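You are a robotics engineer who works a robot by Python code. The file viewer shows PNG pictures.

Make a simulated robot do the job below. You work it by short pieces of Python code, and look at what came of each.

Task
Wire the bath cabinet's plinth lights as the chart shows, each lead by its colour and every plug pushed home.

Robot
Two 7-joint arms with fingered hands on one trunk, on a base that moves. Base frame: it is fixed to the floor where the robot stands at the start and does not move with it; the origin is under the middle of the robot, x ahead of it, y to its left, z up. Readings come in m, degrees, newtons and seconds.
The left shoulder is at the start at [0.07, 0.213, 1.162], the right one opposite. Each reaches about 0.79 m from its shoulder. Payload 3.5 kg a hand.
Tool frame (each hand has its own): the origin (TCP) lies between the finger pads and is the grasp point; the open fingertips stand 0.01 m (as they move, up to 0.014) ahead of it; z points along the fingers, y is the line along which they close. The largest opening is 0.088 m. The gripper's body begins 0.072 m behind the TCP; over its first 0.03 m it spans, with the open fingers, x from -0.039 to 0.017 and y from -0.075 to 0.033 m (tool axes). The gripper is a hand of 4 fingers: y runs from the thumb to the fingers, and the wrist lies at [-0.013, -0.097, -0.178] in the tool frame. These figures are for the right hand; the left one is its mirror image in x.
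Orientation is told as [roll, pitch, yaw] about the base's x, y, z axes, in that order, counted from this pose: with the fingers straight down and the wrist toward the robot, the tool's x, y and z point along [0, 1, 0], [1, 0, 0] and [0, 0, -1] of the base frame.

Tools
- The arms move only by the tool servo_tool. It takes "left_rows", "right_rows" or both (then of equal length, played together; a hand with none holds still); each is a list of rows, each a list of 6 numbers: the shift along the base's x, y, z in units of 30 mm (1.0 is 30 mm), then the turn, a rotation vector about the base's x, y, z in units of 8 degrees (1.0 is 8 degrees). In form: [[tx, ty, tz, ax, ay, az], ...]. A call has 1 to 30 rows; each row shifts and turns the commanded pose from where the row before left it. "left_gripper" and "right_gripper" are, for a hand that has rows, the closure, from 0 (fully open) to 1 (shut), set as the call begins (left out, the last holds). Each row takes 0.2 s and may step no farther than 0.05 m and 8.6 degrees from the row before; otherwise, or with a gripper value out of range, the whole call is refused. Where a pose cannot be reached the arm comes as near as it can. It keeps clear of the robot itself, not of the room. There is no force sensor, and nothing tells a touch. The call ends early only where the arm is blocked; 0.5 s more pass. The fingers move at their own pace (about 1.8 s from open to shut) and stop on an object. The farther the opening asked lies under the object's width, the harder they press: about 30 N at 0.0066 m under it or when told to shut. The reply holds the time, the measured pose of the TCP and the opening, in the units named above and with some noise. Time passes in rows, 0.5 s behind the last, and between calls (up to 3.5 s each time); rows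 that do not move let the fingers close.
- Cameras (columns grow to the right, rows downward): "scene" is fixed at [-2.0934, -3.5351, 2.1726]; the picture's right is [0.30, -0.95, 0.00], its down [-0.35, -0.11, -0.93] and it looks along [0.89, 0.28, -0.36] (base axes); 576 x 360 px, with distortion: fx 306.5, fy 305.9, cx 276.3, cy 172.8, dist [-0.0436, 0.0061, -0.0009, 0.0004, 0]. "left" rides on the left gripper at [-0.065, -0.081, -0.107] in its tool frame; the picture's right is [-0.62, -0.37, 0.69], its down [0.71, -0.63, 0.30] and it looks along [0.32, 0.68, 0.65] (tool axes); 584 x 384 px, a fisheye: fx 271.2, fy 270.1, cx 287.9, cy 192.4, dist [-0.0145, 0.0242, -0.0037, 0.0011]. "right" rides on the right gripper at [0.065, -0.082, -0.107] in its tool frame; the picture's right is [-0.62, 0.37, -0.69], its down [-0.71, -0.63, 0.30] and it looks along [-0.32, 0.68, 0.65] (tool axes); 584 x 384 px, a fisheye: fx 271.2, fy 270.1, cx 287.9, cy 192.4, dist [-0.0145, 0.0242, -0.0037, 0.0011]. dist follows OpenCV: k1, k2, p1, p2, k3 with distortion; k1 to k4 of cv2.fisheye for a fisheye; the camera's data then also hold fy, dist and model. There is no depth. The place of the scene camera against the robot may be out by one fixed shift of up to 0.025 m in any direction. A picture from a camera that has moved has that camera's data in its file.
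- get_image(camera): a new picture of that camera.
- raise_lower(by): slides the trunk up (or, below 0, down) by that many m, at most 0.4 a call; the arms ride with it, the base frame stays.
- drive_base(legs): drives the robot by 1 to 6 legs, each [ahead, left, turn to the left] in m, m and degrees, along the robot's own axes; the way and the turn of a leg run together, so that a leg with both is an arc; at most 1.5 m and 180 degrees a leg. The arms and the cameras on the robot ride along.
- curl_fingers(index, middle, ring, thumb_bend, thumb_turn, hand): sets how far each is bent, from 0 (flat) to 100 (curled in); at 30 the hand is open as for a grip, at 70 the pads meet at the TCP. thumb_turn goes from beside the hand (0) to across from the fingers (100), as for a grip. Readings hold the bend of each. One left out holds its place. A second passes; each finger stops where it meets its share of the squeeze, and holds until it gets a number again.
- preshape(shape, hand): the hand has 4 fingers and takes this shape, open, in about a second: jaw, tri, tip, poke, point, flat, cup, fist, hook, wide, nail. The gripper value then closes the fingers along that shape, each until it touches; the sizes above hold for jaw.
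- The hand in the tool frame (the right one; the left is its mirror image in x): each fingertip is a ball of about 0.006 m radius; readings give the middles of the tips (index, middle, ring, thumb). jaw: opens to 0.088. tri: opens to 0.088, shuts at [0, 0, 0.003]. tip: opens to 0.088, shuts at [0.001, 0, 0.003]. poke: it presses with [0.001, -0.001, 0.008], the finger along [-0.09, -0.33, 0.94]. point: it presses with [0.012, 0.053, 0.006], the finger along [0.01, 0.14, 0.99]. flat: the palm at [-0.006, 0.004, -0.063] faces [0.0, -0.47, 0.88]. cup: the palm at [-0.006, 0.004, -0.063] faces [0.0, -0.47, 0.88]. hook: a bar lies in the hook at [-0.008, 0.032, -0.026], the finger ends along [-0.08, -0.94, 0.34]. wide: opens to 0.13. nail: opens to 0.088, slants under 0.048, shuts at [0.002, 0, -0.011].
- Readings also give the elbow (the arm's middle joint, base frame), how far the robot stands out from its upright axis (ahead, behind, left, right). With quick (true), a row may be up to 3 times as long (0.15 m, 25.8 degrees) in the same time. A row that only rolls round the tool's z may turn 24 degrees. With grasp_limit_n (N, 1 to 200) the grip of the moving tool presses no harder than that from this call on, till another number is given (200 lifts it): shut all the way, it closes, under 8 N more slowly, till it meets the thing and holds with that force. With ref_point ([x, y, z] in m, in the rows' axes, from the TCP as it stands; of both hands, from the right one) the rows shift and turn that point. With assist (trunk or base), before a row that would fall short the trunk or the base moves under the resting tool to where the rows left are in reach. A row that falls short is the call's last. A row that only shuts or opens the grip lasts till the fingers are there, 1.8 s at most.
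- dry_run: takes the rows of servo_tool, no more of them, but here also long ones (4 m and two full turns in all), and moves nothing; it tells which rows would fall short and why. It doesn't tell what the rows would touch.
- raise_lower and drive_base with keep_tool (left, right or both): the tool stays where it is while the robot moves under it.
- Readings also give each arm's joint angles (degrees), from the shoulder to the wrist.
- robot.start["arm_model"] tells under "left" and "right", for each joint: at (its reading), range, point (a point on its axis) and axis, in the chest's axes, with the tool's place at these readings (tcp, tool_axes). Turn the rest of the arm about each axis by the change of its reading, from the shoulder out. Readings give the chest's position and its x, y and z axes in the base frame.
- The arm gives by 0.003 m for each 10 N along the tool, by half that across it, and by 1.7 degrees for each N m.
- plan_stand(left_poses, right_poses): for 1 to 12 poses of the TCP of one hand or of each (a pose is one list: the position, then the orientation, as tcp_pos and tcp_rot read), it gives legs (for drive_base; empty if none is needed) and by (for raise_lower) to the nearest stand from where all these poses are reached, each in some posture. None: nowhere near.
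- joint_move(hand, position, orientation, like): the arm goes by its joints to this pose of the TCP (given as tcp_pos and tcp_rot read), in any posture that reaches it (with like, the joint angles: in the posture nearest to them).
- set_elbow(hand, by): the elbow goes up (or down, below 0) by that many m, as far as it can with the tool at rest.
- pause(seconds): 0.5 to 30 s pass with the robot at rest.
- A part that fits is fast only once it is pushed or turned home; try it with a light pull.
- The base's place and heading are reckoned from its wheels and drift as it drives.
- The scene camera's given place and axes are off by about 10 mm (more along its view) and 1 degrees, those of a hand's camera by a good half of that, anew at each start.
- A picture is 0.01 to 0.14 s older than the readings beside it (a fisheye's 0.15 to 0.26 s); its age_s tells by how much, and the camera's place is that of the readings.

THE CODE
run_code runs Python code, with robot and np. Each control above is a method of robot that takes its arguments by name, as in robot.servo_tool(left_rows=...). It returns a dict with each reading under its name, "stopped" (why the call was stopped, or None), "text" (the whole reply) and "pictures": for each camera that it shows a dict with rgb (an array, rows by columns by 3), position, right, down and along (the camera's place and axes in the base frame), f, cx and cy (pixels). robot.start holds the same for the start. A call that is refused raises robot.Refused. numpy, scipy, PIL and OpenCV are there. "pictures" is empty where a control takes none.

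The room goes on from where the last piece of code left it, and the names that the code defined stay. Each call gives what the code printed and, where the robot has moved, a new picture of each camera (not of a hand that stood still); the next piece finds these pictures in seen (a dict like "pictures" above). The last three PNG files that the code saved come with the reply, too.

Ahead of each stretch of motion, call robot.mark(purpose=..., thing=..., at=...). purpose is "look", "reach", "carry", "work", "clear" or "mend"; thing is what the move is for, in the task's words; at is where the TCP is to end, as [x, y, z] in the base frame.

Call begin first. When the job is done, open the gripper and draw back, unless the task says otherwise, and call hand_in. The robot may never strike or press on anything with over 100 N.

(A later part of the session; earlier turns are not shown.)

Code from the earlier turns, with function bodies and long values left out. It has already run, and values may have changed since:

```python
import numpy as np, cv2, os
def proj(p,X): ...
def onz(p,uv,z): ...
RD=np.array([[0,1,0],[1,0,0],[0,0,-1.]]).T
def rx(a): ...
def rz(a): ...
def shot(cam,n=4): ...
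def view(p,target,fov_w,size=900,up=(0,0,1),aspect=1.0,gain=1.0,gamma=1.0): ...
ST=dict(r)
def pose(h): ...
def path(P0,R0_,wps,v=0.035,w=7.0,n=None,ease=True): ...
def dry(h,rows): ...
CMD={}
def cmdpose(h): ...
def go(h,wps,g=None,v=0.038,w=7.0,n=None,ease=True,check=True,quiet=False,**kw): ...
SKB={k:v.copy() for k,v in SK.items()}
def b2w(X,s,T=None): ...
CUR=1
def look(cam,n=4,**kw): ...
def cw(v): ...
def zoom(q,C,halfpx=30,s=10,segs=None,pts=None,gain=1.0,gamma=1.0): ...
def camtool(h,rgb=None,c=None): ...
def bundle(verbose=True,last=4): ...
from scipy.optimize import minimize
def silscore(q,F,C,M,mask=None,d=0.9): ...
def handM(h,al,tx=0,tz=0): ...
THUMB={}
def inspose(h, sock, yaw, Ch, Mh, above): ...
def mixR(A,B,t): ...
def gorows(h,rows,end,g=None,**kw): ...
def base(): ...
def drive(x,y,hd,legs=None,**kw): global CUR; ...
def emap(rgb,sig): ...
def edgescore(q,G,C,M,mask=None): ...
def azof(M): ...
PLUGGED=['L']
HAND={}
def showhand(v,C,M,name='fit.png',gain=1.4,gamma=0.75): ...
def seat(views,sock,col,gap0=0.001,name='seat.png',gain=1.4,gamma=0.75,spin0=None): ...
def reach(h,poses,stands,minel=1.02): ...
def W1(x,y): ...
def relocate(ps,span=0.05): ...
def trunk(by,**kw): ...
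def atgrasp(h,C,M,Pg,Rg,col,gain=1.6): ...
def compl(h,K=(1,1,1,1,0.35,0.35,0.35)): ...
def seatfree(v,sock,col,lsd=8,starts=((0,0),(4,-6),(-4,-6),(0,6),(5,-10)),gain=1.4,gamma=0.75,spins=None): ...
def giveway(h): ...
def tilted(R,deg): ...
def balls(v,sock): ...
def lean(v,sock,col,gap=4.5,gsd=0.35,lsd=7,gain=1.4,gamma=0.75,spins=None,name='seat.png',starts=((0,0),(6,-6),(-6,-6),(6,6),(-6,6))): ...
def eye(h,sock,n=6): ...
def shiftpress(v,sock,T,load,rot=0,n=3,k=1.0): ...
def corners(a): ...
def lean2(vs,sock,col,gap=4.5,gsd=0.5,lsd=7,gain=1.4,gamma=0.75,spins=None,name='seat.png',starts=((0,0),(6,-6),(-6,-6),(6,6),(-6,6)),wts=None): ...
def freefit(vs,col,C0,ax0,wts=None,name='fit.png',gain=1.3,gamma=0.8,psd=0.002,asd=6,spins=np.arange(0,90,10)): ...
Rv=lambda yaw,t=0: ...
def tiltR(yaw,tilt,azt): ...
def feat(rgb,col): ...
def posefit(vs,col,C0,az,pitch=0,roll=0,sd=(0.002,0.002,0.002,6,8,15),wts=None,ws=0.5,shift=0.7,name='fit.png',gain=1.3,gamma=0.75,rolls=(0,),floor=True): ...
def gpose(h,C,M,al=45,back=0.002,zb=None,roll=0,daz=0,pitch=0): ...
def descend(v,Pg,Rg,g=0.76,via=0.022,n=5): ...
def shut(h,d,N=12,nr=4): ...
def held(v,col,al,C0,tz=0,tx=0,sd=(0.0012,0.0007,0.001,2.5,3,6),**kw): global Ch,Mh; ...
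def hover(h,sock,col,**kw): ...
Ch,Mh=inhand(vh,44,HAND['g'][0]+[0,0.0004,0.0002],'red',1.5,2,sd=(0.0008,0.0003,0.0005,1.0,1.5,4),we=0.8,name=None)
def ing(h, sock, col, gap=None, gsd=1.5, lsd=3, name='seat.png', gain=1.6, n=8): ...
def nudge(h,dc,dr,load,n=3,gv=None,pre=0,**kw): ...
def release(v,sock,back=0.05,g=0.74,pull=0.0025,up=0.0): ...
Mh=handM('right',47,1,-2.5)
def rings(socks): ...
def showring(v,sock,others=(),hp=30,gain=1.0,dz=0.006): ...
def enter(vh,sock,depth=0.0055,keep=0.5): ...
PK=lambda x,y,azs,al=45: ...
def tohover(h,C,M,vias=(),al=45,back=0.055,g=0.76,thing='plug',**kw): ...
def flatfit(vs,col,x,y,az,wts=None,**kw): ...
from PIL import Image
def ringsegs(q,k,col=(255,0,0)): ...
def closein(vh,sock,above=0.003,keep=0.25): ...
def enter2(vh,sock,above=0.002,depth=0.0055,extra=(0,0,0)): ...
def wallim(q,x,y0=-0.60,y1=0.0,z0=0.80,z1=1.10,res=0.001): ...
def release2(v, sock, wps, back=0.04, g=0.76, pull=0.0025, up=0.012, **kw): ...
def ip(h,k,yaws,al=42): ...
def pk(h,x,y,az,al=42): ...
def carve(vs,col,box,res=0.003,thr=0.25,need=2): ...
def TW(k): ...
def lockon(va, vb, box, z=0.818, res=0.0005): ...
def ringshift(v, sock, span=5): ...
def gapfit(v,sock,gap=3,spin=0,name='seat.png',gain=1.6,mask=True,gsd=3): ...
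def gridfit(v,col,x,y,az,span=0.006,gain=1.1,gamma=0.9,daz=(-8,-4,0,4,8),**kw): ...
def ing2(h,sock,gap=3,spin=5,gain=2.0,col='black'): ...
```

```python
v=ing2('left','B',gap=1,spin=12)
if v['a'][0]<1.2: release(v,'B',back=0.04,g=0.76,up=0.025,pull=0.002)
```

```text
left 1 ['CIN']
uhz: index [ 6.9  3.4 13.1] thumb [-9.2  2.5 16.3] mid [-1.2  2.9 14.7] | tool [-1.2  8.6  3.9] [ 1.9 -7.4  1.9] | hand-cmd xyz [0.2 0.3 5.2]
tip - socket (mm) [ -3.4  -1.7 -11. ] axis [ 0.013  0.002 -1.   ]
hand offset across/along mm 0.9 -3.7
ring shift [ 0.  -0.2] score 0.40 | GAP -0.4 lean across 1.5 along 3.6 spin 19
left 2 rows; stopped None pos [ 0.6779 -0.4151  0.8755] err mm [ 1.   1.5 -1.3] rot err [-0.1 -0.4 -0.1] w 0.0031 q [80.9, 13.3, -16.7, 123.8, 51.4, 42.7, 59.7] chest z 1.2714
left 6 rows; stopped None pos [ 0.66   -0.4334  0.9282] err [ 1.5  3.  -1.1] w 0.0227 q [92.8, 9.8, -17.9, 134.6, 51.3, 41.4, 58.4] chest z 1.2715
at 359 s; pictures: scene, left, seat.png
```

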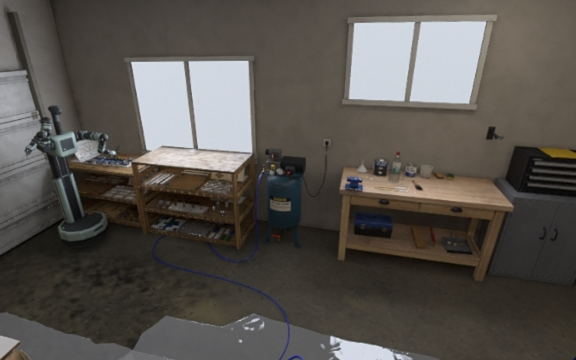

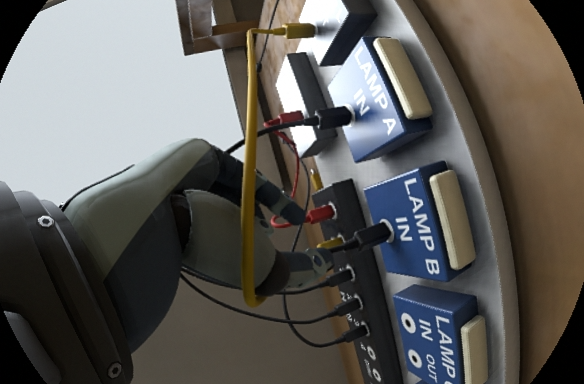

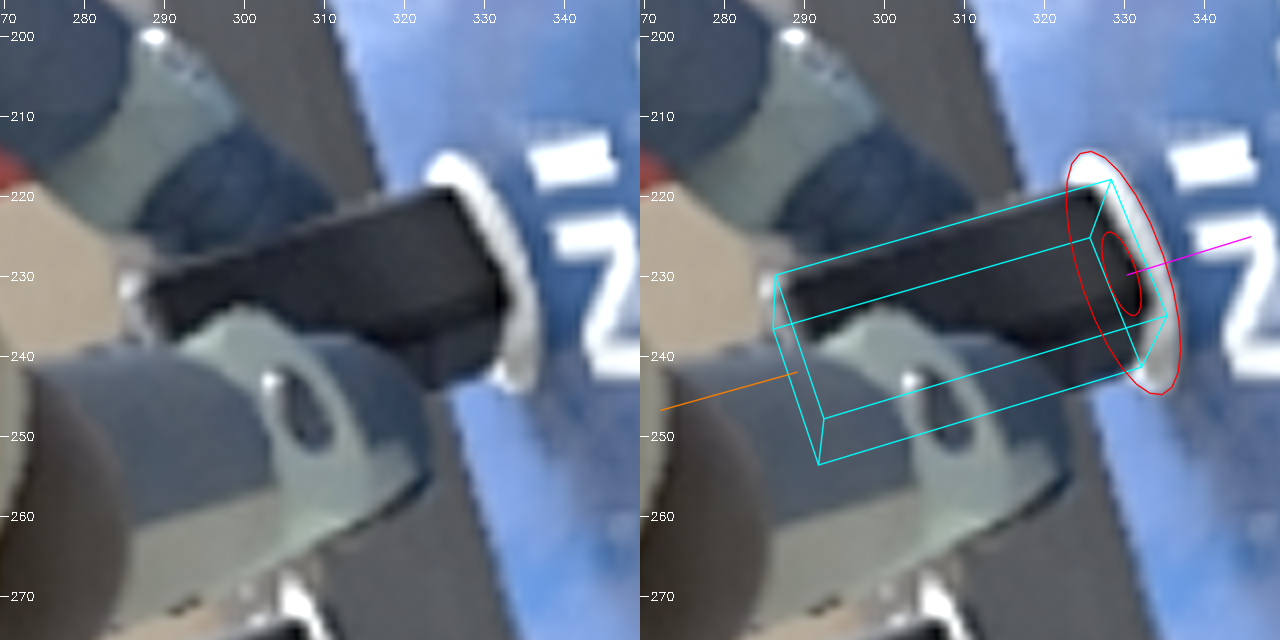

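```python
v=look('left',8,skip=PLUGGED); bundle(last=1); seat([v],'B','black',gain=1.3); seat([v],'A','black',name=None)
print(TW('b4'),{k:np.round(b2w(SKB[k],CUR)[:2],3).tolist() for k in SKB})
b0=tuple(base())
for z in (1.27,1.22,1.17):
    print(z,'b4',reach('left',pk('left',*TW('b4')[0][:2],TW('b4')[1],44),[b0+(z,)]))
for b in [(0.13,-0.05,-89),(0.13,0.02,-89),(0.13,0.08,-89),(0.13,-0.05,-70),(0.13,0.02,-75)]:
  for z in (1.17,1.27):
    out=[]
    for k in ['CIN','4','D']:
        sc,Q=reach('left',ip('left',k,[-45,-65,-85],44),[b+(z,)]); out.append((k,np.round(sc[0]).astype(int).tolist()))
    sc,Q=reach('left',pk('left',0.56,-0.58,-80,44),[b+(z,)]); print(b,z,out,'tail',np.round(sc[0]),np.round(Q[0]))
```

```text
left 4 ['COUT', 'CIN', 'DIM', '4']
('left', [-4.2, 3.9, 0.8], [-0.23, -0.23, 0.18]) ('right', [1.2, -0.1, 3.5], [0.67, -0.56, -0.22]) sd [[0.2, 0.2, 0.3], [0.2, 0.2, 0.2]]
stand 10 [ 2.3  39.31  3.37] z 0.8582
  left 10 4 rms 0.06 max 0.1 [-0.1  0.3 -2.8] [-0.01  0.03 -0.03]
B gap mm 0.4 lean -1.0 -1.0 spin 40
A gap mm 0.7 lean 0.7 -0.1 spin 49
(array([ 0.622 , -0.7676,  0.818 ]), np.float64(188.5555585066381)) {'DOORR': [0.629, -0.053], 'E': [0.641, -0.137], 'D': [0.654, -0.226], 'COUT': [0.665, -0.302], 'CIN': [0.671, -0.338], 'B': [0.682, -0.414], 'A': [0.695, -0.503], 'DOORL': [0.707, -0.587], 'DIMMER': [0.724, -0.085], 'R': [0.739, -0.19], 'DIM': [0.744, -0.223], '4': [0.749, -0.257], '3': [0.754, -0.291], '2': [0.758, -0.324], '1': [0.763, -0.358], 'L': [0.768, -0.391], 'IN': [0.773, -0.425], 'DRIVER': [0.788, -0.53]}
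1.27 b4 (array([[-1.]]), array([[[ 44.3059,  43.2609,  94.4506,   9.8604,   0.019 , -61.5272,
         -57.9147]]]))
1.22 b4 (array([[23.8999]]), array([[[ 51.3607,  62.3768,  84.3571,  43.8999,  -5.3024, -46.6497,
         -49.3262]]]))
1.17 b4 (array([[37.1984]]), array([[[ 64.8911,  70.6806,  73.7263,  57.1984,  -2.9268, -42.3668,
         -47.3473]]]))
(0.13, -0.05, -89) 1.17 [('CIN', [23, 15, 11]), ('4', [23, 18, 20]), ('D', [5, -1, -1])] tail [23.] [[100.  26.  24.  92.  61.  39.  99.]]
(0.13, -0.05, -89) 1.27 [('CIN', [34, 31, 28]), ('4', [37, 33, 36]), ('D', [22, 19, 18])] tail [47.] [[57. 46. 83. 75. 37. 68. 39.]]
(0.13, 0.02, -89) 1.17 [('CIN', [31, 28, 20]), ('4', [32, 26, 25]), ('D', [15, 8, 5])] tail [31.] [[63. 45. 99. 72. 53. 68. 32.]]
(0.13, 0.02, -89) 1.27 [('CIN', [32, 31, 35]), ('4', [45, 40, 39]), ('D', [29, 24, 22])] tail [37.] [[ 44.  37. 109.  57.   4.  65. -10.]]
(0.13, 0.08, -89) 1.17 [('CIN', [30, 30, 31]), ('4', [42, 34, 30]), ('D', [25, 17, 11])] tail [35.] [[ 60.  36. 109.  55.  29.  66.   2.]]
(0.13, 0.08, -89) 1.27 [('CIN', [31, 33, 45]), ('4', [42, 49, 44]), ('D', [31, 30, 28])] tail [-1.] [[  57.   -3. -100.   22.  -22.  -21. -168.]]
(0.13, -0.05, -70) 1.17 [('CIN', [15, 22, 20]), ('4', [27, 25, 24]), ('D', [14, 7, 4])] tail [41.] [[ 62.  28. 100.  74.  43.  74.  17.]]
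(0.13, -0.05, -70) 1.27 [('CIN', [17, 33, 34]), ('4', [27, 39, 38]), ('D', [16, 23, 21])] tail [37.] [[ 50.  21.  95.  57.   2.  65. -12.]]
(0.13, 0.02, -75) 1.17 [('CIN', [18, 25, 29]), ('4', [29, 33, 28]), ('D', [18, 15, 9])] tail [40.] [[ 59.  24. 107.  60.  22.  70.  -8.]]
(0.13, 0.02, -75) 1.27 [('CIN', [20, 35, 43]), ('4', [29, 46, 42]), ('D', [19, 28, 26])] tail [7.] [[ 54.   9.  99.  27.   4.  52. -14.]]
at 359 s; pictures: seat.png
```

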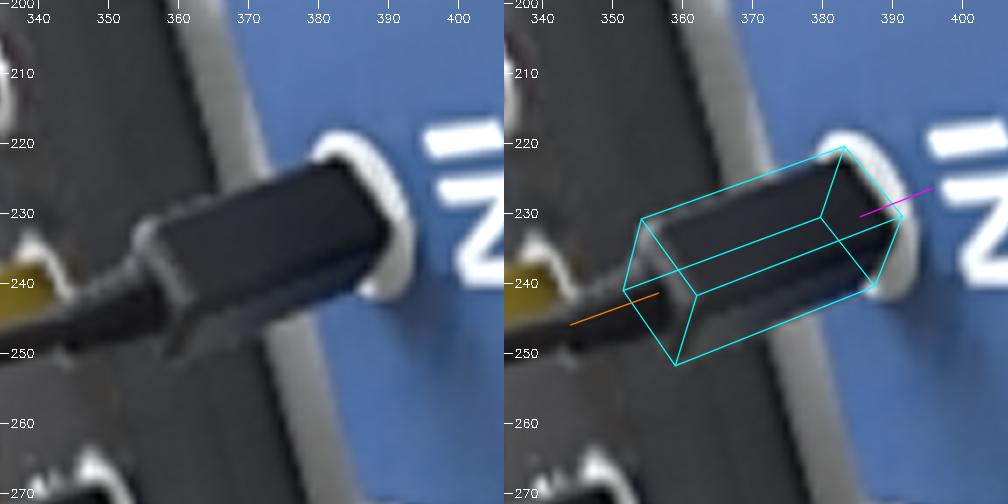

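```python
C,azT=TW('b4'); M=rz(azT); Pg,Rg=gpose('left',C,M,44,0.0025,zb=0.8185); P0,R0_=cmdpose('left')
robot.mark(purpose='reach',thing='black lead plug',at=list(map(float,Pg)))
Pv=Pg-Rg[:,2]*0.055+[0,0,0.012+0.11]
wps=[(np.array([0.662,-0.448,0.975]),mixR(R0_,Rg,0.1)),(np.array([0.645,-0.55,1.02]),mixR(R0_,Rg,0.42)),(np.array([0.645,-0.66,1.01]),mixR(R0_,Rg,0.8)),(Pv,Rg)]
r=go('left',wps,v=0.034,w=7.5)
```

```text
left 15 rows; stopped None pos [ 0.6631 -0.7626  0.9782] err mm [-1.6 -0.8 -3.7] rot err [-0.   0.2  0.4] w 0.0231 q [91.0, 68.2, 26.6, 49.5, -39.5, -45.7, -14.5] chest z 1.2707
at 363 s; pictures: scene, left
```

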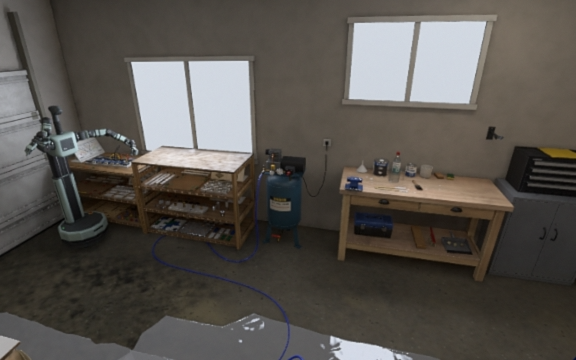

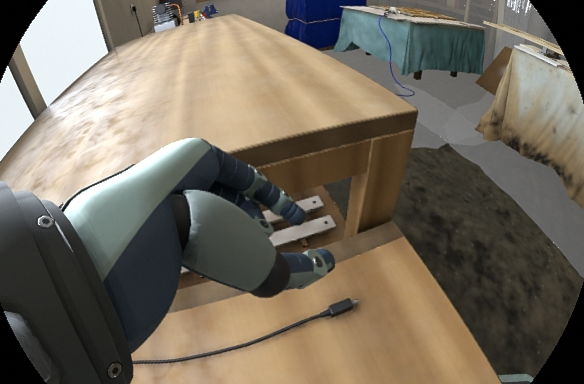

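```python
vl=look('left',6,skip=list(SKB)); C,M=gridfit(vl,'black',C[0],C[1],azT,span=0.012,daz=(-12,-8,-4,0,4,8,12)); print(C-TW('b4')[0])
```

```text
left 0 []
black centre [ 0.6249 -0.7739  0.8181] az 186.6 pitch -0.4 roll 2.4 shifts [] costs [(-112.1, 2)]
[ 0.003  -0.0063  0.0001]
at 363 s; pictures: fit.png
```

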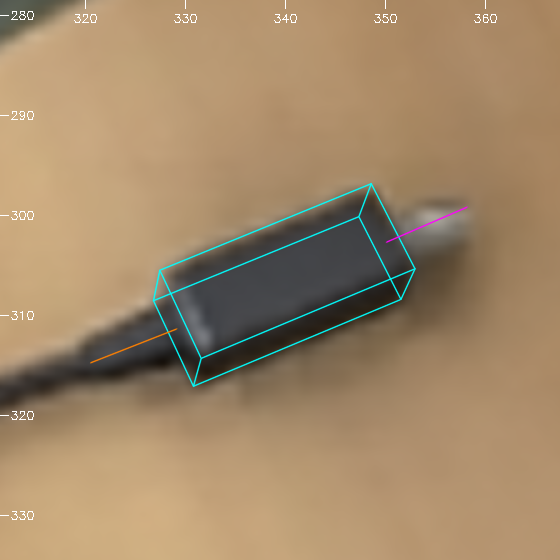

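```python
q=cw(vl)
pts=[onz(q,np.array(u,float),0.955) for u in ([415,111],[300,136],[230,158])]; print(np.round(pts,3))
pts2=[onz(q,np.array(u,float),0.8125) for u in ([402,236],[340,259])]; print(np.round(pts2,3))
if max(p_[1] for p_ in pts)<-0.83: r=trunk(-0.11)
```

```text
[[ 0.484 -0.916  0.955]
 [ 0.632 -0.897  0.955]
 [ 0.702 -0.883  0.955]]
[[ 0.511 -0.843  0.812]
 [ 0.603 -0.836  0.812]]
stopped None
left_tcp_pos [0.6627, -0.762, 0.8691]
right_tcp_pos [-0.3759, -0.6367, 1.2171]
chest position [0.1473, -0.2735, 1.1623]
at 365 s; pictures: scene, right, left
```

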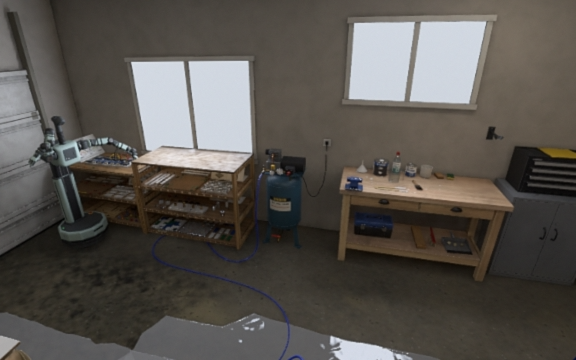

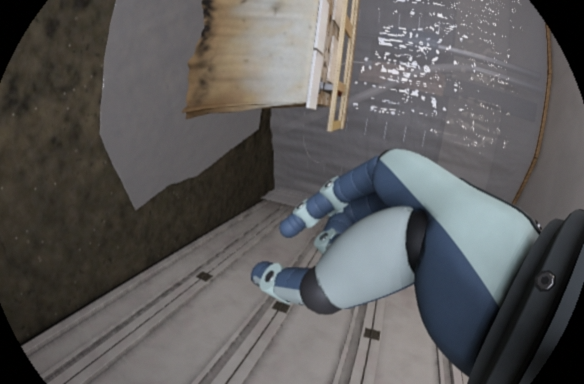

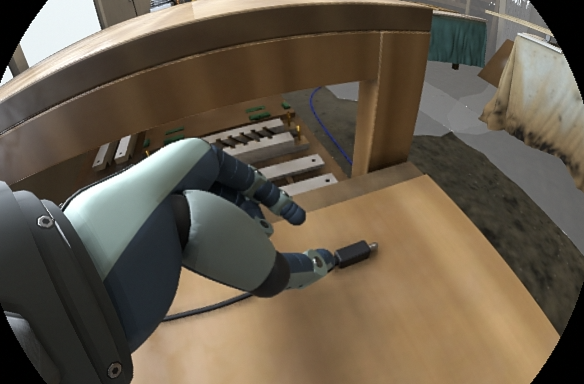

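```python
v=look('left',6,skip=list(SKB)); C,M=gridfit(v,'black',C[0],C[1],azof(M),span=0.005); print(pose('left')[0],ST['left_elbow'])
```

```text
left 0 []
black centre [ 0.6241 -0.7725  0.8182] az -171.5 pitch -0.4 roll -1.3 shifts [] costs [(-102.7, -1)]
[ 0.6627 -0.762   0.8691] [0.6328, -0.4486, 1.139]
at 365 s; pictures: fit.png
```

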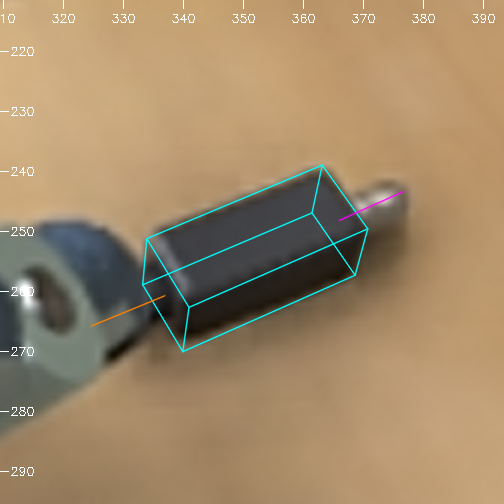

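```python
Pg,Rg=gpose('left',C,M,44,0.0025,zb=0.8182); r=descend(v,Pg,Rg,g=0.76)
```

```text
left 5 rows; stopped None pos [ 0.6318 -0.7735  0.8207] err mm [ 2.7 -1.1  0.7] rot err [-0.1 -0.1 -0.1] w 0.0219 q [77.6, 63.6, 35.8, 47.3, -40.1, -40.4, -16.4] chest z 1.1623
at 367 s; pictures: scene, left
```

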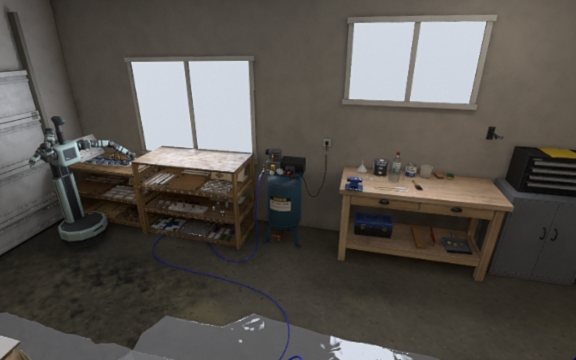

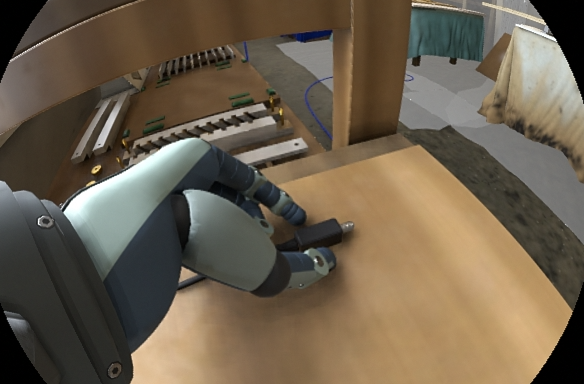

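```python
dfix=atgrasp('left',C,M,Pg,Rg,'black',gain=1.1)
```

```text
left 0 []
hand is off by (readings) mm [ 2.2 -1.1  0.5] | plug seen along/across/az [ 2.2 -1.8 -4. ] -> fix [-2.4  1.5 -0.5]
at 367 s; pictures: t.png
```

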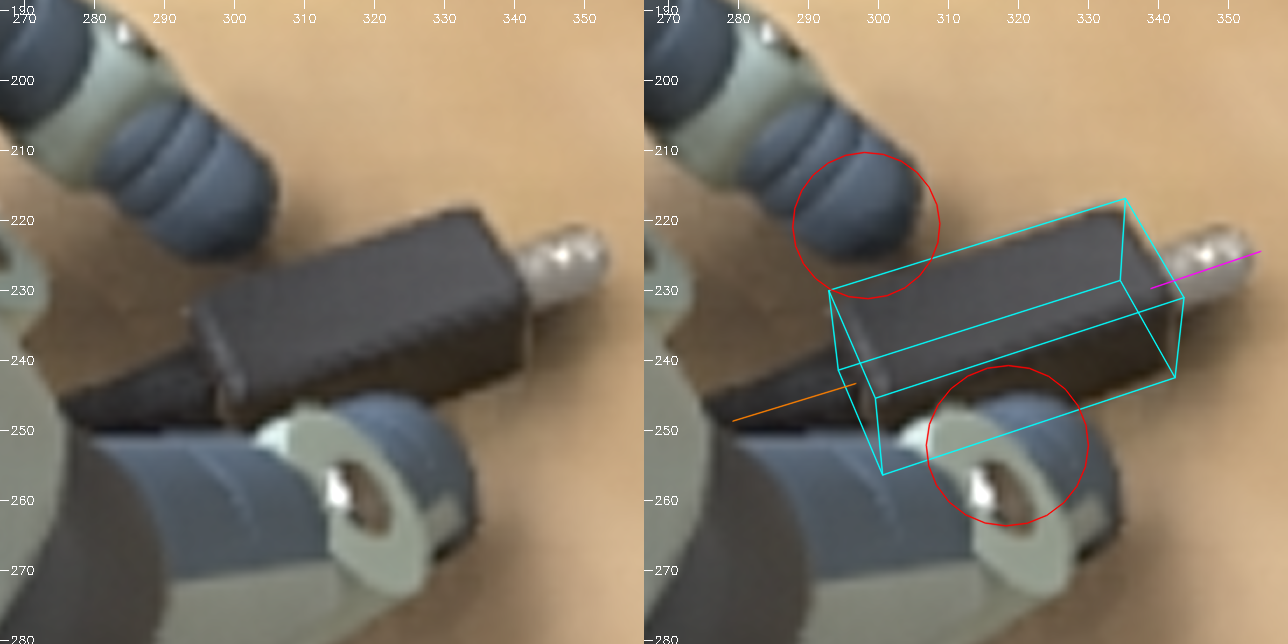

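```python
P0,R0_=CMD['left']; d=dfix*[1.1,1,0.5]; gorows('left',[list(map(float,d/0.03))+[0,0,0]],(P0+d,R0_)); r=shut('left',[0,0,0],nr=3)
```

```text
left 1 rows; stopped None pos [ 0.6282 -0.7721  0.8212] err [ 1.8 -1.2  1.5] w 0.0199 q [79.6, 64.1, 33.6, 49.6, -39.9, -39.1, -17.1] chest z 1.1624
left 3 rows; stopped None pos [ 0.6276 -0.7719  0.8199] err [ 1.2 -1.   0.2] w 0.0145 q [79.6, 64.0, 33.6, 49.7, -39.9, -39.1, -17.1] chest z 1.1625
at 369 s; pictures: scene, left
```

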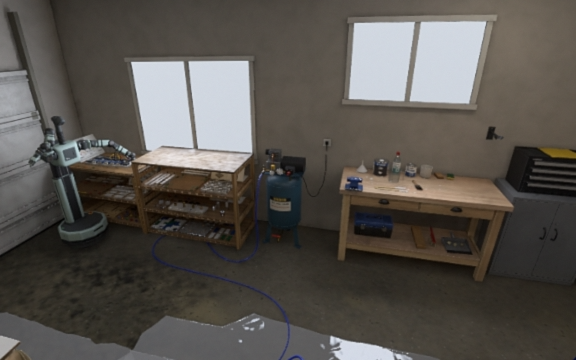

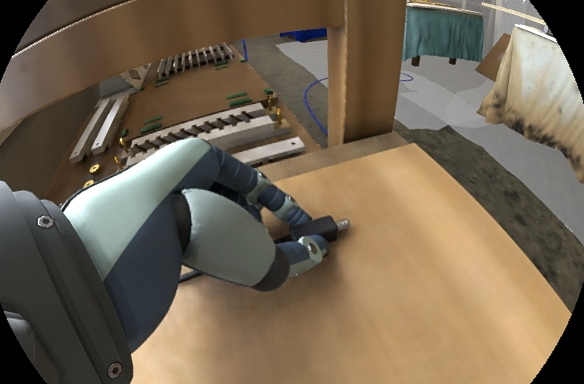

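```python
v=look('left',6,skip=list(SKB)); held(v,'black',44,Rg.T@(C-Pg),0,0,gain=1.1); print(Ch,HAND['ang'])
```

```text
left 0 []
in hand: d(mm) [0.2 0.5 0.7] alpha,tz,tx [46.2 -2.8 -7.3] tip [-0.0185 -0.0012  0.0207]
pinch on the plug: along -2.7, side 0.0, up -0.8 mm
[-0.0029 -0.0001  0.0044] [46.1744 -2.8245 -7.3427]
at 369 s; pictures: fit.png
```

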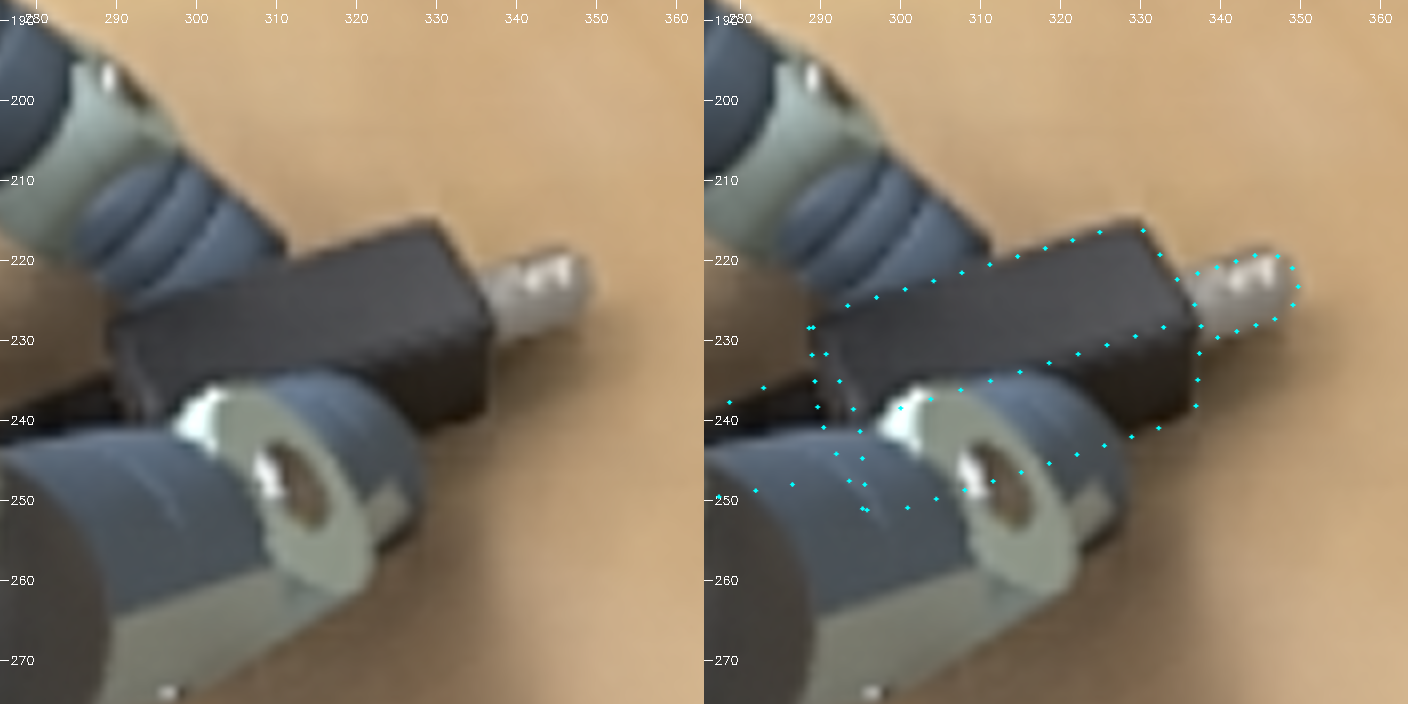

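```python
Ph,Rh=inspose('left','CIN',-75,Ch,Mh,0.009); P0,R0_=cmdpose('left')
robot.mark(purpose='carry',thing='black lead plug to LAMP C IN',at=list(map(float,Ph)))
r=go('left',[(P0+[-0.008,0,0.024],R0_),(np.array([0.52,-0.775,0.875]),mixR(R0_,Rh,0.1)),(np.array([0.345,-0.755,0.89]),mixR(R0_,Rh,0.38))],v=0.027,w=6)
```

```text
left 13 rows; stopped None pos [ 0.3463 -0.754   0.8881] err mm [ 1.3  1.  -1.9] rot err [-0.2  0.1 -0.1] w 0.0126 q [132.2, 20.3, 15.0, 124.1, 16.1, 28.6, 3.0] chest z 1.1606
at 373 s; pictures: scene, left
```

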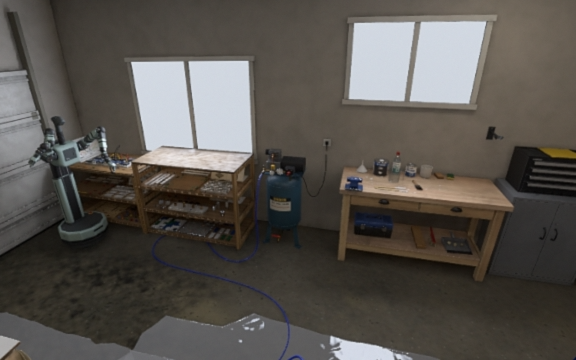

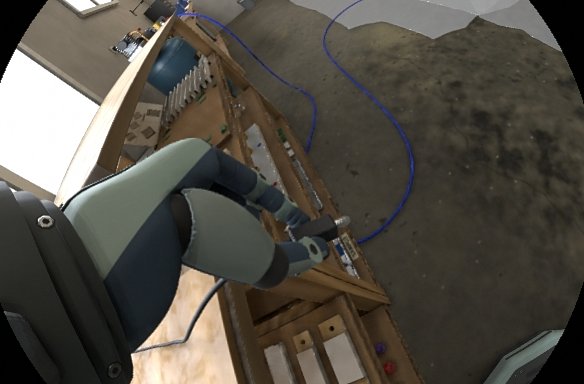

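```python
r=drive(0.12,-0.05,-88.7)
r=trunk(0.11)
P0,R0_=cmdpose('left'); Ph,Rh=inspose('left','CIN',-75,Ch,Mh,0.009)
wps=[(np.array([0.44,-0.40,0.975]),mixR(R0_,Rh,0.3)),(np.array([0.55,-0.28,0.96]),mixR(R0_,Rh,0.65))]
for yw in (-60,-75,-85):
    Ph,Rh=inspose('left','CIN',yw,Ch,Mh,0.009)
    print(yw,dry('left',path(P0,R0_,[(np.array([0.45,-0.41,0.975]),mixR(R0_,Rh,0.2)),(np.array([0.57,-0.28,0.95]),mixR(R0_,Rh,0.5)),(Ph+[-0.02,0.01,0.04],Rh),(Ph,Rh)],0.028,6.5))[:300])
```

```text
stopped None
left_tcp_pos [0.3196, -0.5423, 0.8918]
left_tcp_rot [-10.5, 0.3, -79.0]
right_tcp_pos [-0.4027, -0.4191, 1.2161]
right_tcp_rot [-39.6, 0.1, -148.5]
robot x, y, heading [0.1231, -0.0576, -89.1]
chest position [0.1216, -0.0607, 1.1611]
stopped None
left_tcp_pos [0.3205, -0.5419, 0.9978]
right_tcp_pos [-0.4026, -0.4205, 1.3236]
chest position [0.1229, -0.0614, 1.2709]
-60 left hand would fall short: row 9, 10, 11, 12 (row 9: joint 4 at its end (1 is at the shoulder); short by 0.021 m and 2.0 degrees; another posture of the arm reaches the last pose; with assist the robot looks for a place from which the rows are in reach)
-75 left hand would fall short: row 9, 10, 11, 12 (row 9: joint 4 at its end (1 is at the shoulder); short by 0.019 m and 2.0 degrees; another posture of the arm reaches the last pose; with assist the robot looks for a place from which the rows are in reach)
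-85 left hand would fall short: row 9, 10, 11, 12 (row 9: joint 4 at its end (1 is at the shoulder); short by 0.019 m and 2.0 degrees; another posture of the arm reaches the last pose; with assist the robot looks for a place from which the rows are in reach)
at 378 s; pictures: scene, right, left
```

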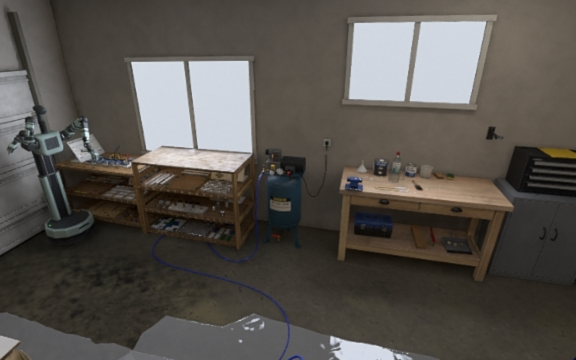

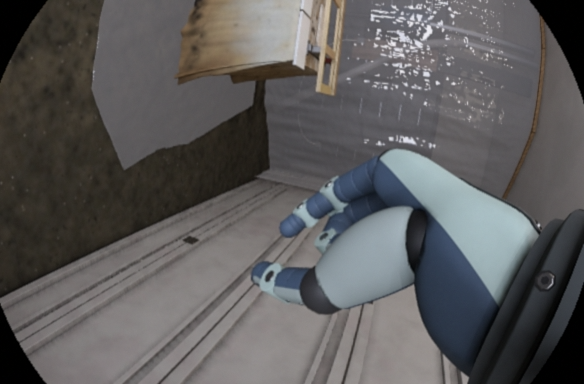

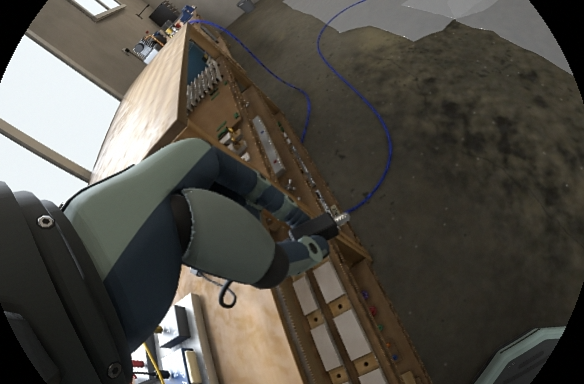

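```python
v=look('left',10,skip=list(SKB)); q=cw(v)
Image.fromarray(view(q,[0.66,-0.66,0.84],0.40,size=900,gain=1.0,gamma=0.9)).save('t.png')
p=shot('scene',16); Image.fromarray(view(p,[0.55,-0.6,0.9],0.7,size=800,gain=1.4)).save('scene_now.png')
print(q['position'])
```

```text
left 0 []
[ 0.2662 -0.4709  1.1177]
at 378 s; pictures: t.png, scene_now.png
```

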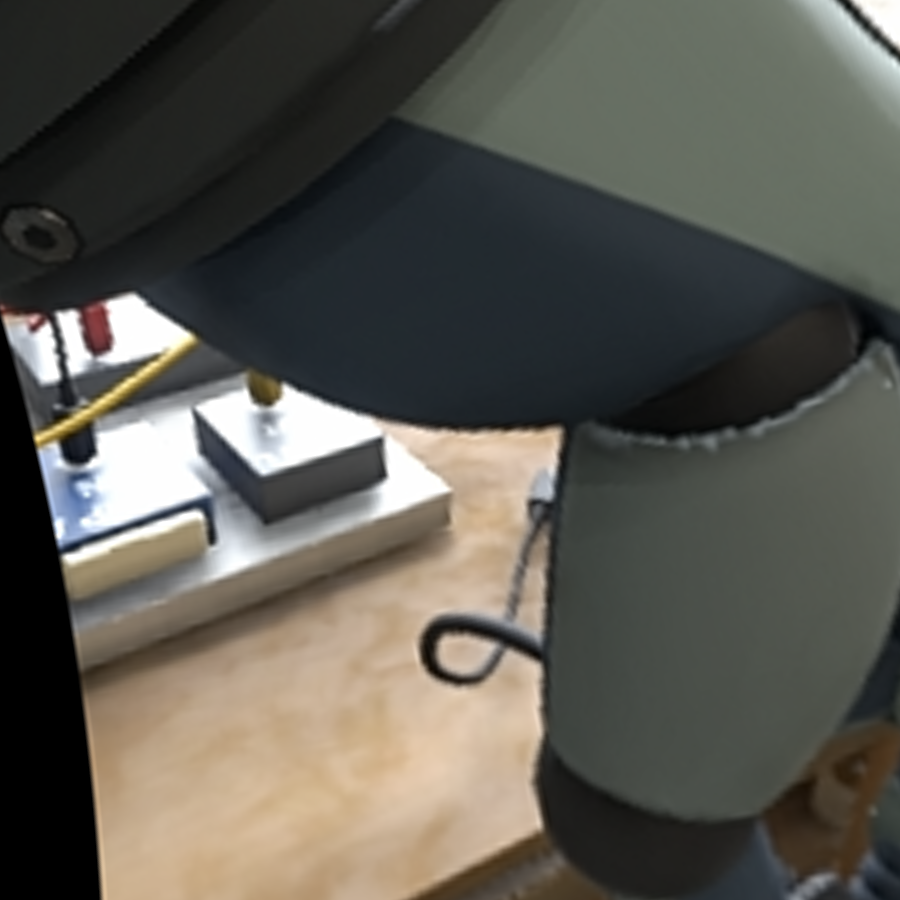

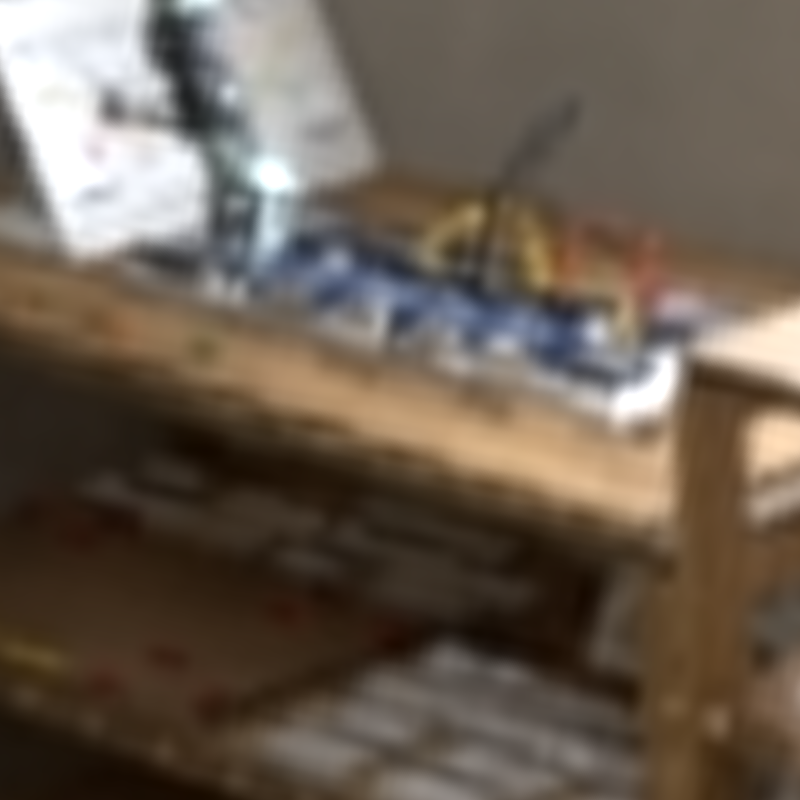

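```python
Image.fromarray(zoom(q,np.array([0.635,-0.70,0.818]),30,12,gain=1.0)).save('t.png')
print(proj(q,np.array([0.635,-0.70,0.818])))
def tractrix(T,pts,L):
    T=np.array(T,float); pts=np.array(pts,float)
    for a,b in zip(pts[:-1],pts[1:]):
        for s in np.linspace(0,1,60):
            H=a+(b-a)*s; d=np.linalg.norm(T-H)
            if d>L: T=H+(T-H)/d*L
    return np.round(T,3),round(float(np.degrees(np.arctan2(*(T-H)[::-1]))))
for pts in ([(0.32,-0.54),(0.40,-0.36),(0.55,-0.22)],[(0.32,-0.54),(0.38,-0.36),(0.50,-0.22),(0.58,-0.2)]):
    print(tractrix((0.635,-0.70),pts,0.37))
Ph,Rh=inspose('left','CIN',-75,Ch,Mh,0.009)
Ra=rz(-79)@rx(-22)@RD
wps=[(np.array([0.40,-0.37,0.965]),mixR(R0_,Ra,0.7)),(np.array([0.50,-0.255,0.95]),Ra),(np.array([0.585,-0.235,0.95]),mixR(Ra,Rh,0.3)),(Ph+[-0.025,0.02,0.045],mixR(Ra,Rh,0.9)),(Ph,Rh)]
rows=path(P0,R0_,wps,0.028,6.5); print(len(rows),dry('left',rows)[:400])
```

```text
[196.9887 269.718 ]
(array([ 0.584, -0.588]), -85)
(array([ 0.568, -0.57 ]), -92)
26 left hand would fall short: row 7, 8, 9, 10 (row 7: joint 4 at its end (1 is at the shoulder); short by 0.019 m and 1.0 degrees; another posture of the arm reaches the last pose; with assist the robot looks for a place from which the rows are in reach)
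at 378 s; pictures: scene, t.png
```

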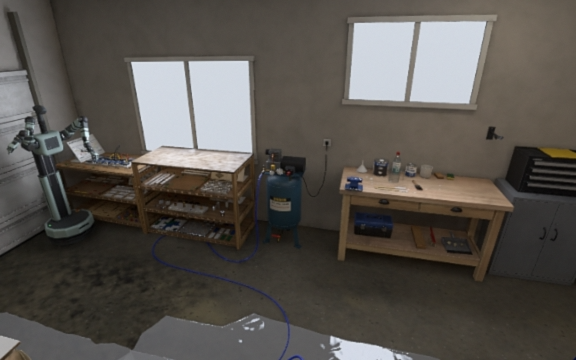

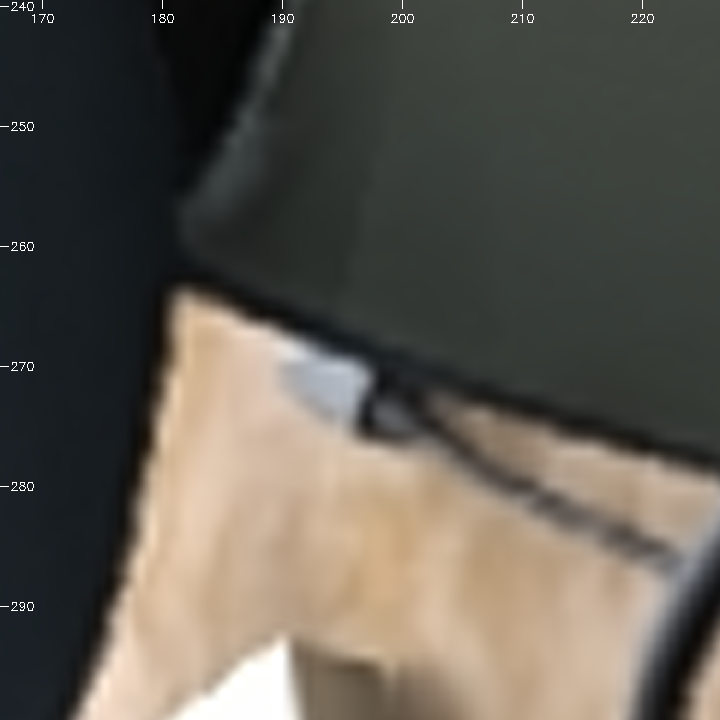

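```python
Ra=rz(-79)@rx(-20)@RD
wps=[(np.array([0.415,-0.40,0.925]),mixR(R0_,Ra,0.8)),(np.array([0.515,-0.28,0.915]),Ra),(np.array([0.595,-0.255,0.92]),mixR(Ra,Rh,0.35)),(Ph+[-0.022,0.02,0.035],mixR(Ra,Rh,0.9)),(Ph+[0,0,0.02],Rh)]
print(tractrix((0.64,-0.70),[(0.32,-0.54)]+[w_[0][:2] for w_ in wps],0.38))
r=go('left',wps,v=0.028,w=6.5)
```

```text
(array([ 0.615, -0.634]), -100)
left 24 rows; stopped None pos [ 0.6699 -0.3386  0.9171] err mm [ 0.4 -0.7  2.2] rot err [0.1 0.4 0.1] w 0.0131 q [139.7, 71.1, -32.3, 123.5, -18.8, 70.6, -96.2] chest z 1.2718
at 384 s; pictures: scene, left
```

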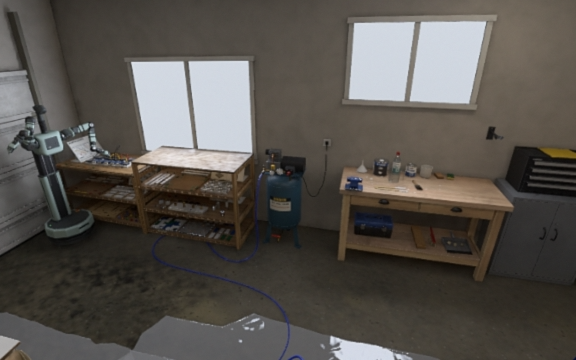

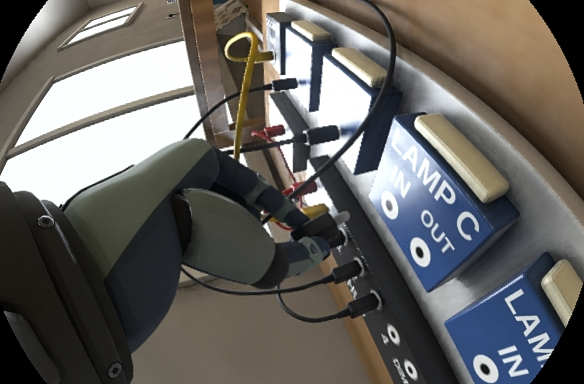

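```python
p=shot('left',8); relocate([(p,'left')],span=0.016); vh=hover('left','CIN','black'); showring(vh,'CIN',others=('COUT','D','4'),hp=100,gain=1.0,dz=0.015)
```

```text
relocated: score 1.30 [ 2.3 35.3  3.1]
left 4 ['D', 'COUT', 'DIM', '4']
('left', [-4.2, 3.9, 0.8], [-0.23, -0.23, 0.19]) ('right', [1.2, -0.1, 3.5], [0.67, -0.56, -0.22]) sd [[0.2, 0.2, 0.3], [0.2, 0.2, 0.2]]
stand 11 [ 2.65 35.69  3.3 ] z 0.8582
  left 11 4 rms 0.04 max 0.08 [-0.  -0.  -0.2] [ 0.04 -0.05 -0.  ]
in hand: d(mm) [ 0.5 -0.2 -0. ] alpha,tz,tx [46.8 -3.6 -4. ] tip [-0.0186 -0.0016  0.0212]
pinch on the plug: along -3.2, side 0.1, up -0.8 mm
tip - socket (mm) [-0.1  3.2 29.7] axis [-0.     0.019 -1.   ]
uhz: index [ 7.2 -1.2 55.5] thumb [-12.8   1.1  54.2] mid [-2.8 -0.  54.9] | tool [-0.8  9.8  3. ] [ -2.7 -10.3   1.8] | hand-cmd xyz [ 0.3 -1.   1.1]
at 384 s; pictures: fit.png, t.png
```

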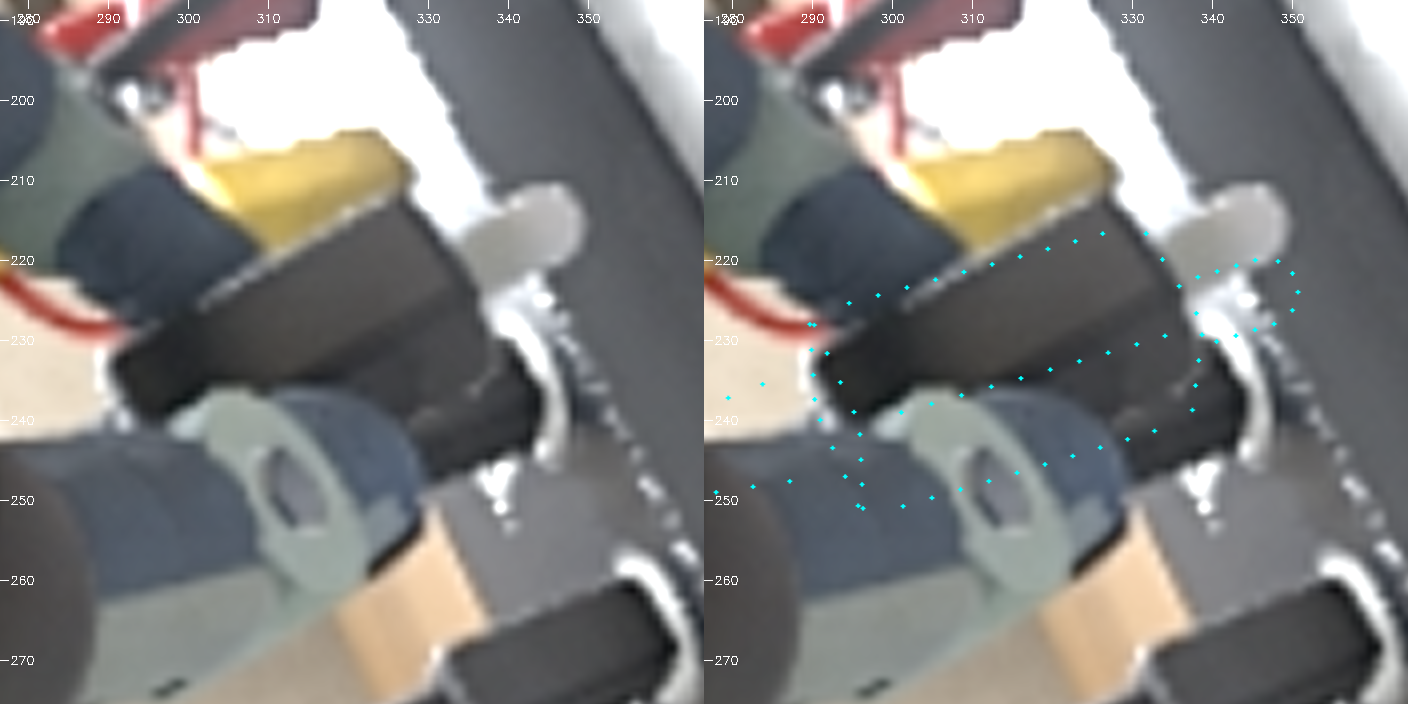

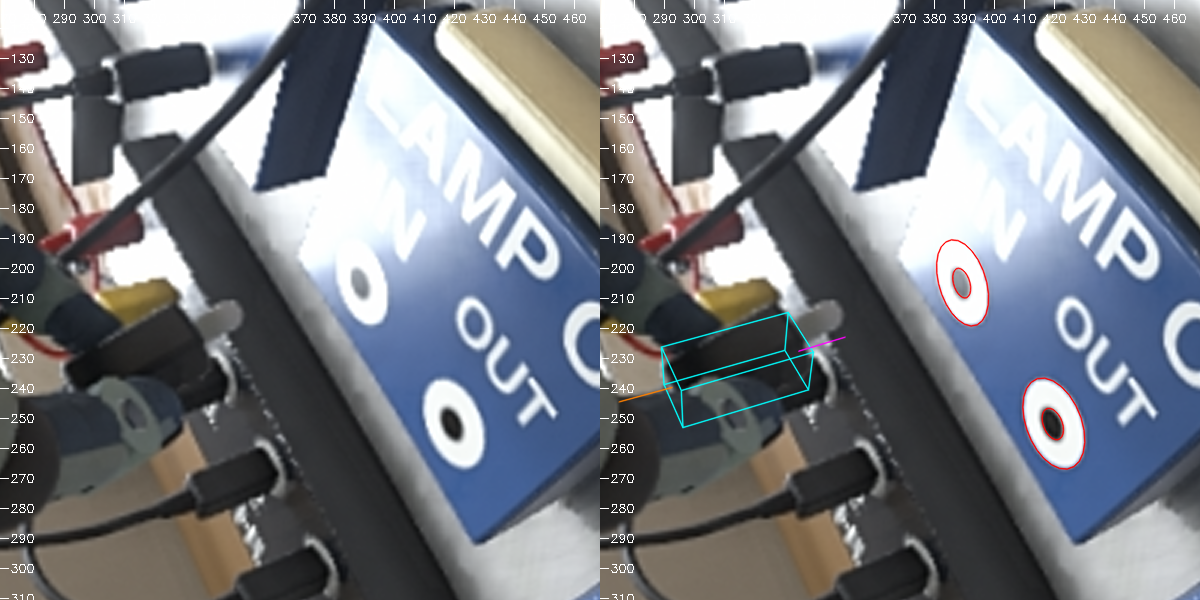

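```python
def refit(v,col,als=(20,28,36,44,52),tzs=(-6,0,6),name='fit.png',gain=1.5,txs=(-8,0,8),sd=(0.001,0.0007,0.001,6,3,6)):
    global Ch,Mh
    h=v['cam']; qt=camtool(h,v['rgb']); G=emap(qt['rgb'],0.7); m=THUMB[h]; F=feat(v['rgb'],col) if col!='black' else None
    tc=np.array([0.0005 if h=='right' else -0.0005,0,0.003]); d0=Mh.T@(Ch-tc); sd=np.array(sd); out=[]
    for al in als:
      for tz in tzs:
        def mk(x):
            y=x*sd; M=handM(h,al+y[3],y[5],tz+y[4]); return tc+M@(d0+y[:3]),M
        def cost(x):
            C,M=mk(x); y=x*sd
            return -150*(edgescore(qt,G,C,M,m)+(0.15*silscore(qt,F,C,M,m,d=1.2) if F is not None else 0))+0.5*(x[:3]@x[:3]+x[5]**2+((tz+y[4])/4)**2)
        s=minimize(cost,np.zeros(6),method='Nelder-Mead',options=dict(initial_simplex=np.vstack([np.zeros(6),0.7*np.eye(6)]),xatol=0.03,fatol=1e-2,maxfev=600))
        y=s.x*sd; out.append((s.fun,al+y[3],tz+y[4],y[5],y[:3]*1000,mk(s.x)))
    out.sort(key=lambda t:t[0])
    for o in out[:5]: print('cost %.1f alpha %.1f tz %.1f tx %.1f'%o[:4],np.round(o[4],1))
    Ch,Mh=out[0][5]; HAND['ang']=np.array(out[0][1:4]); HAND['g']=(Ch.copy(),HAND['ang'].copy()); showhand(v,Ch,Mh,name,gain)
refit(vh,'black')
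```

```text
cost -99.1 alpha 30.9 tz 1.6 tx 8.9 [ 0.5 -0.  -0.9]
cost -99.1 alpha 30.9 tz 1.6 tx 8.2 [ 0.5 -0.  -0.9]
cost -96.2 alpha 22.5 tz -3.3 tx 9.6 [ 0.9 -0.2 -0.7]
cost -96.1 alpha 34.2 tz 0.9 tx 5.3 [ 0.6  0.4 -0.3]
cost -96.1 alpha 34.0 tz 0.8 tx 5.5 [ 0.6  0.4 -0.3]
at 384 s; pictures: fit.png
```

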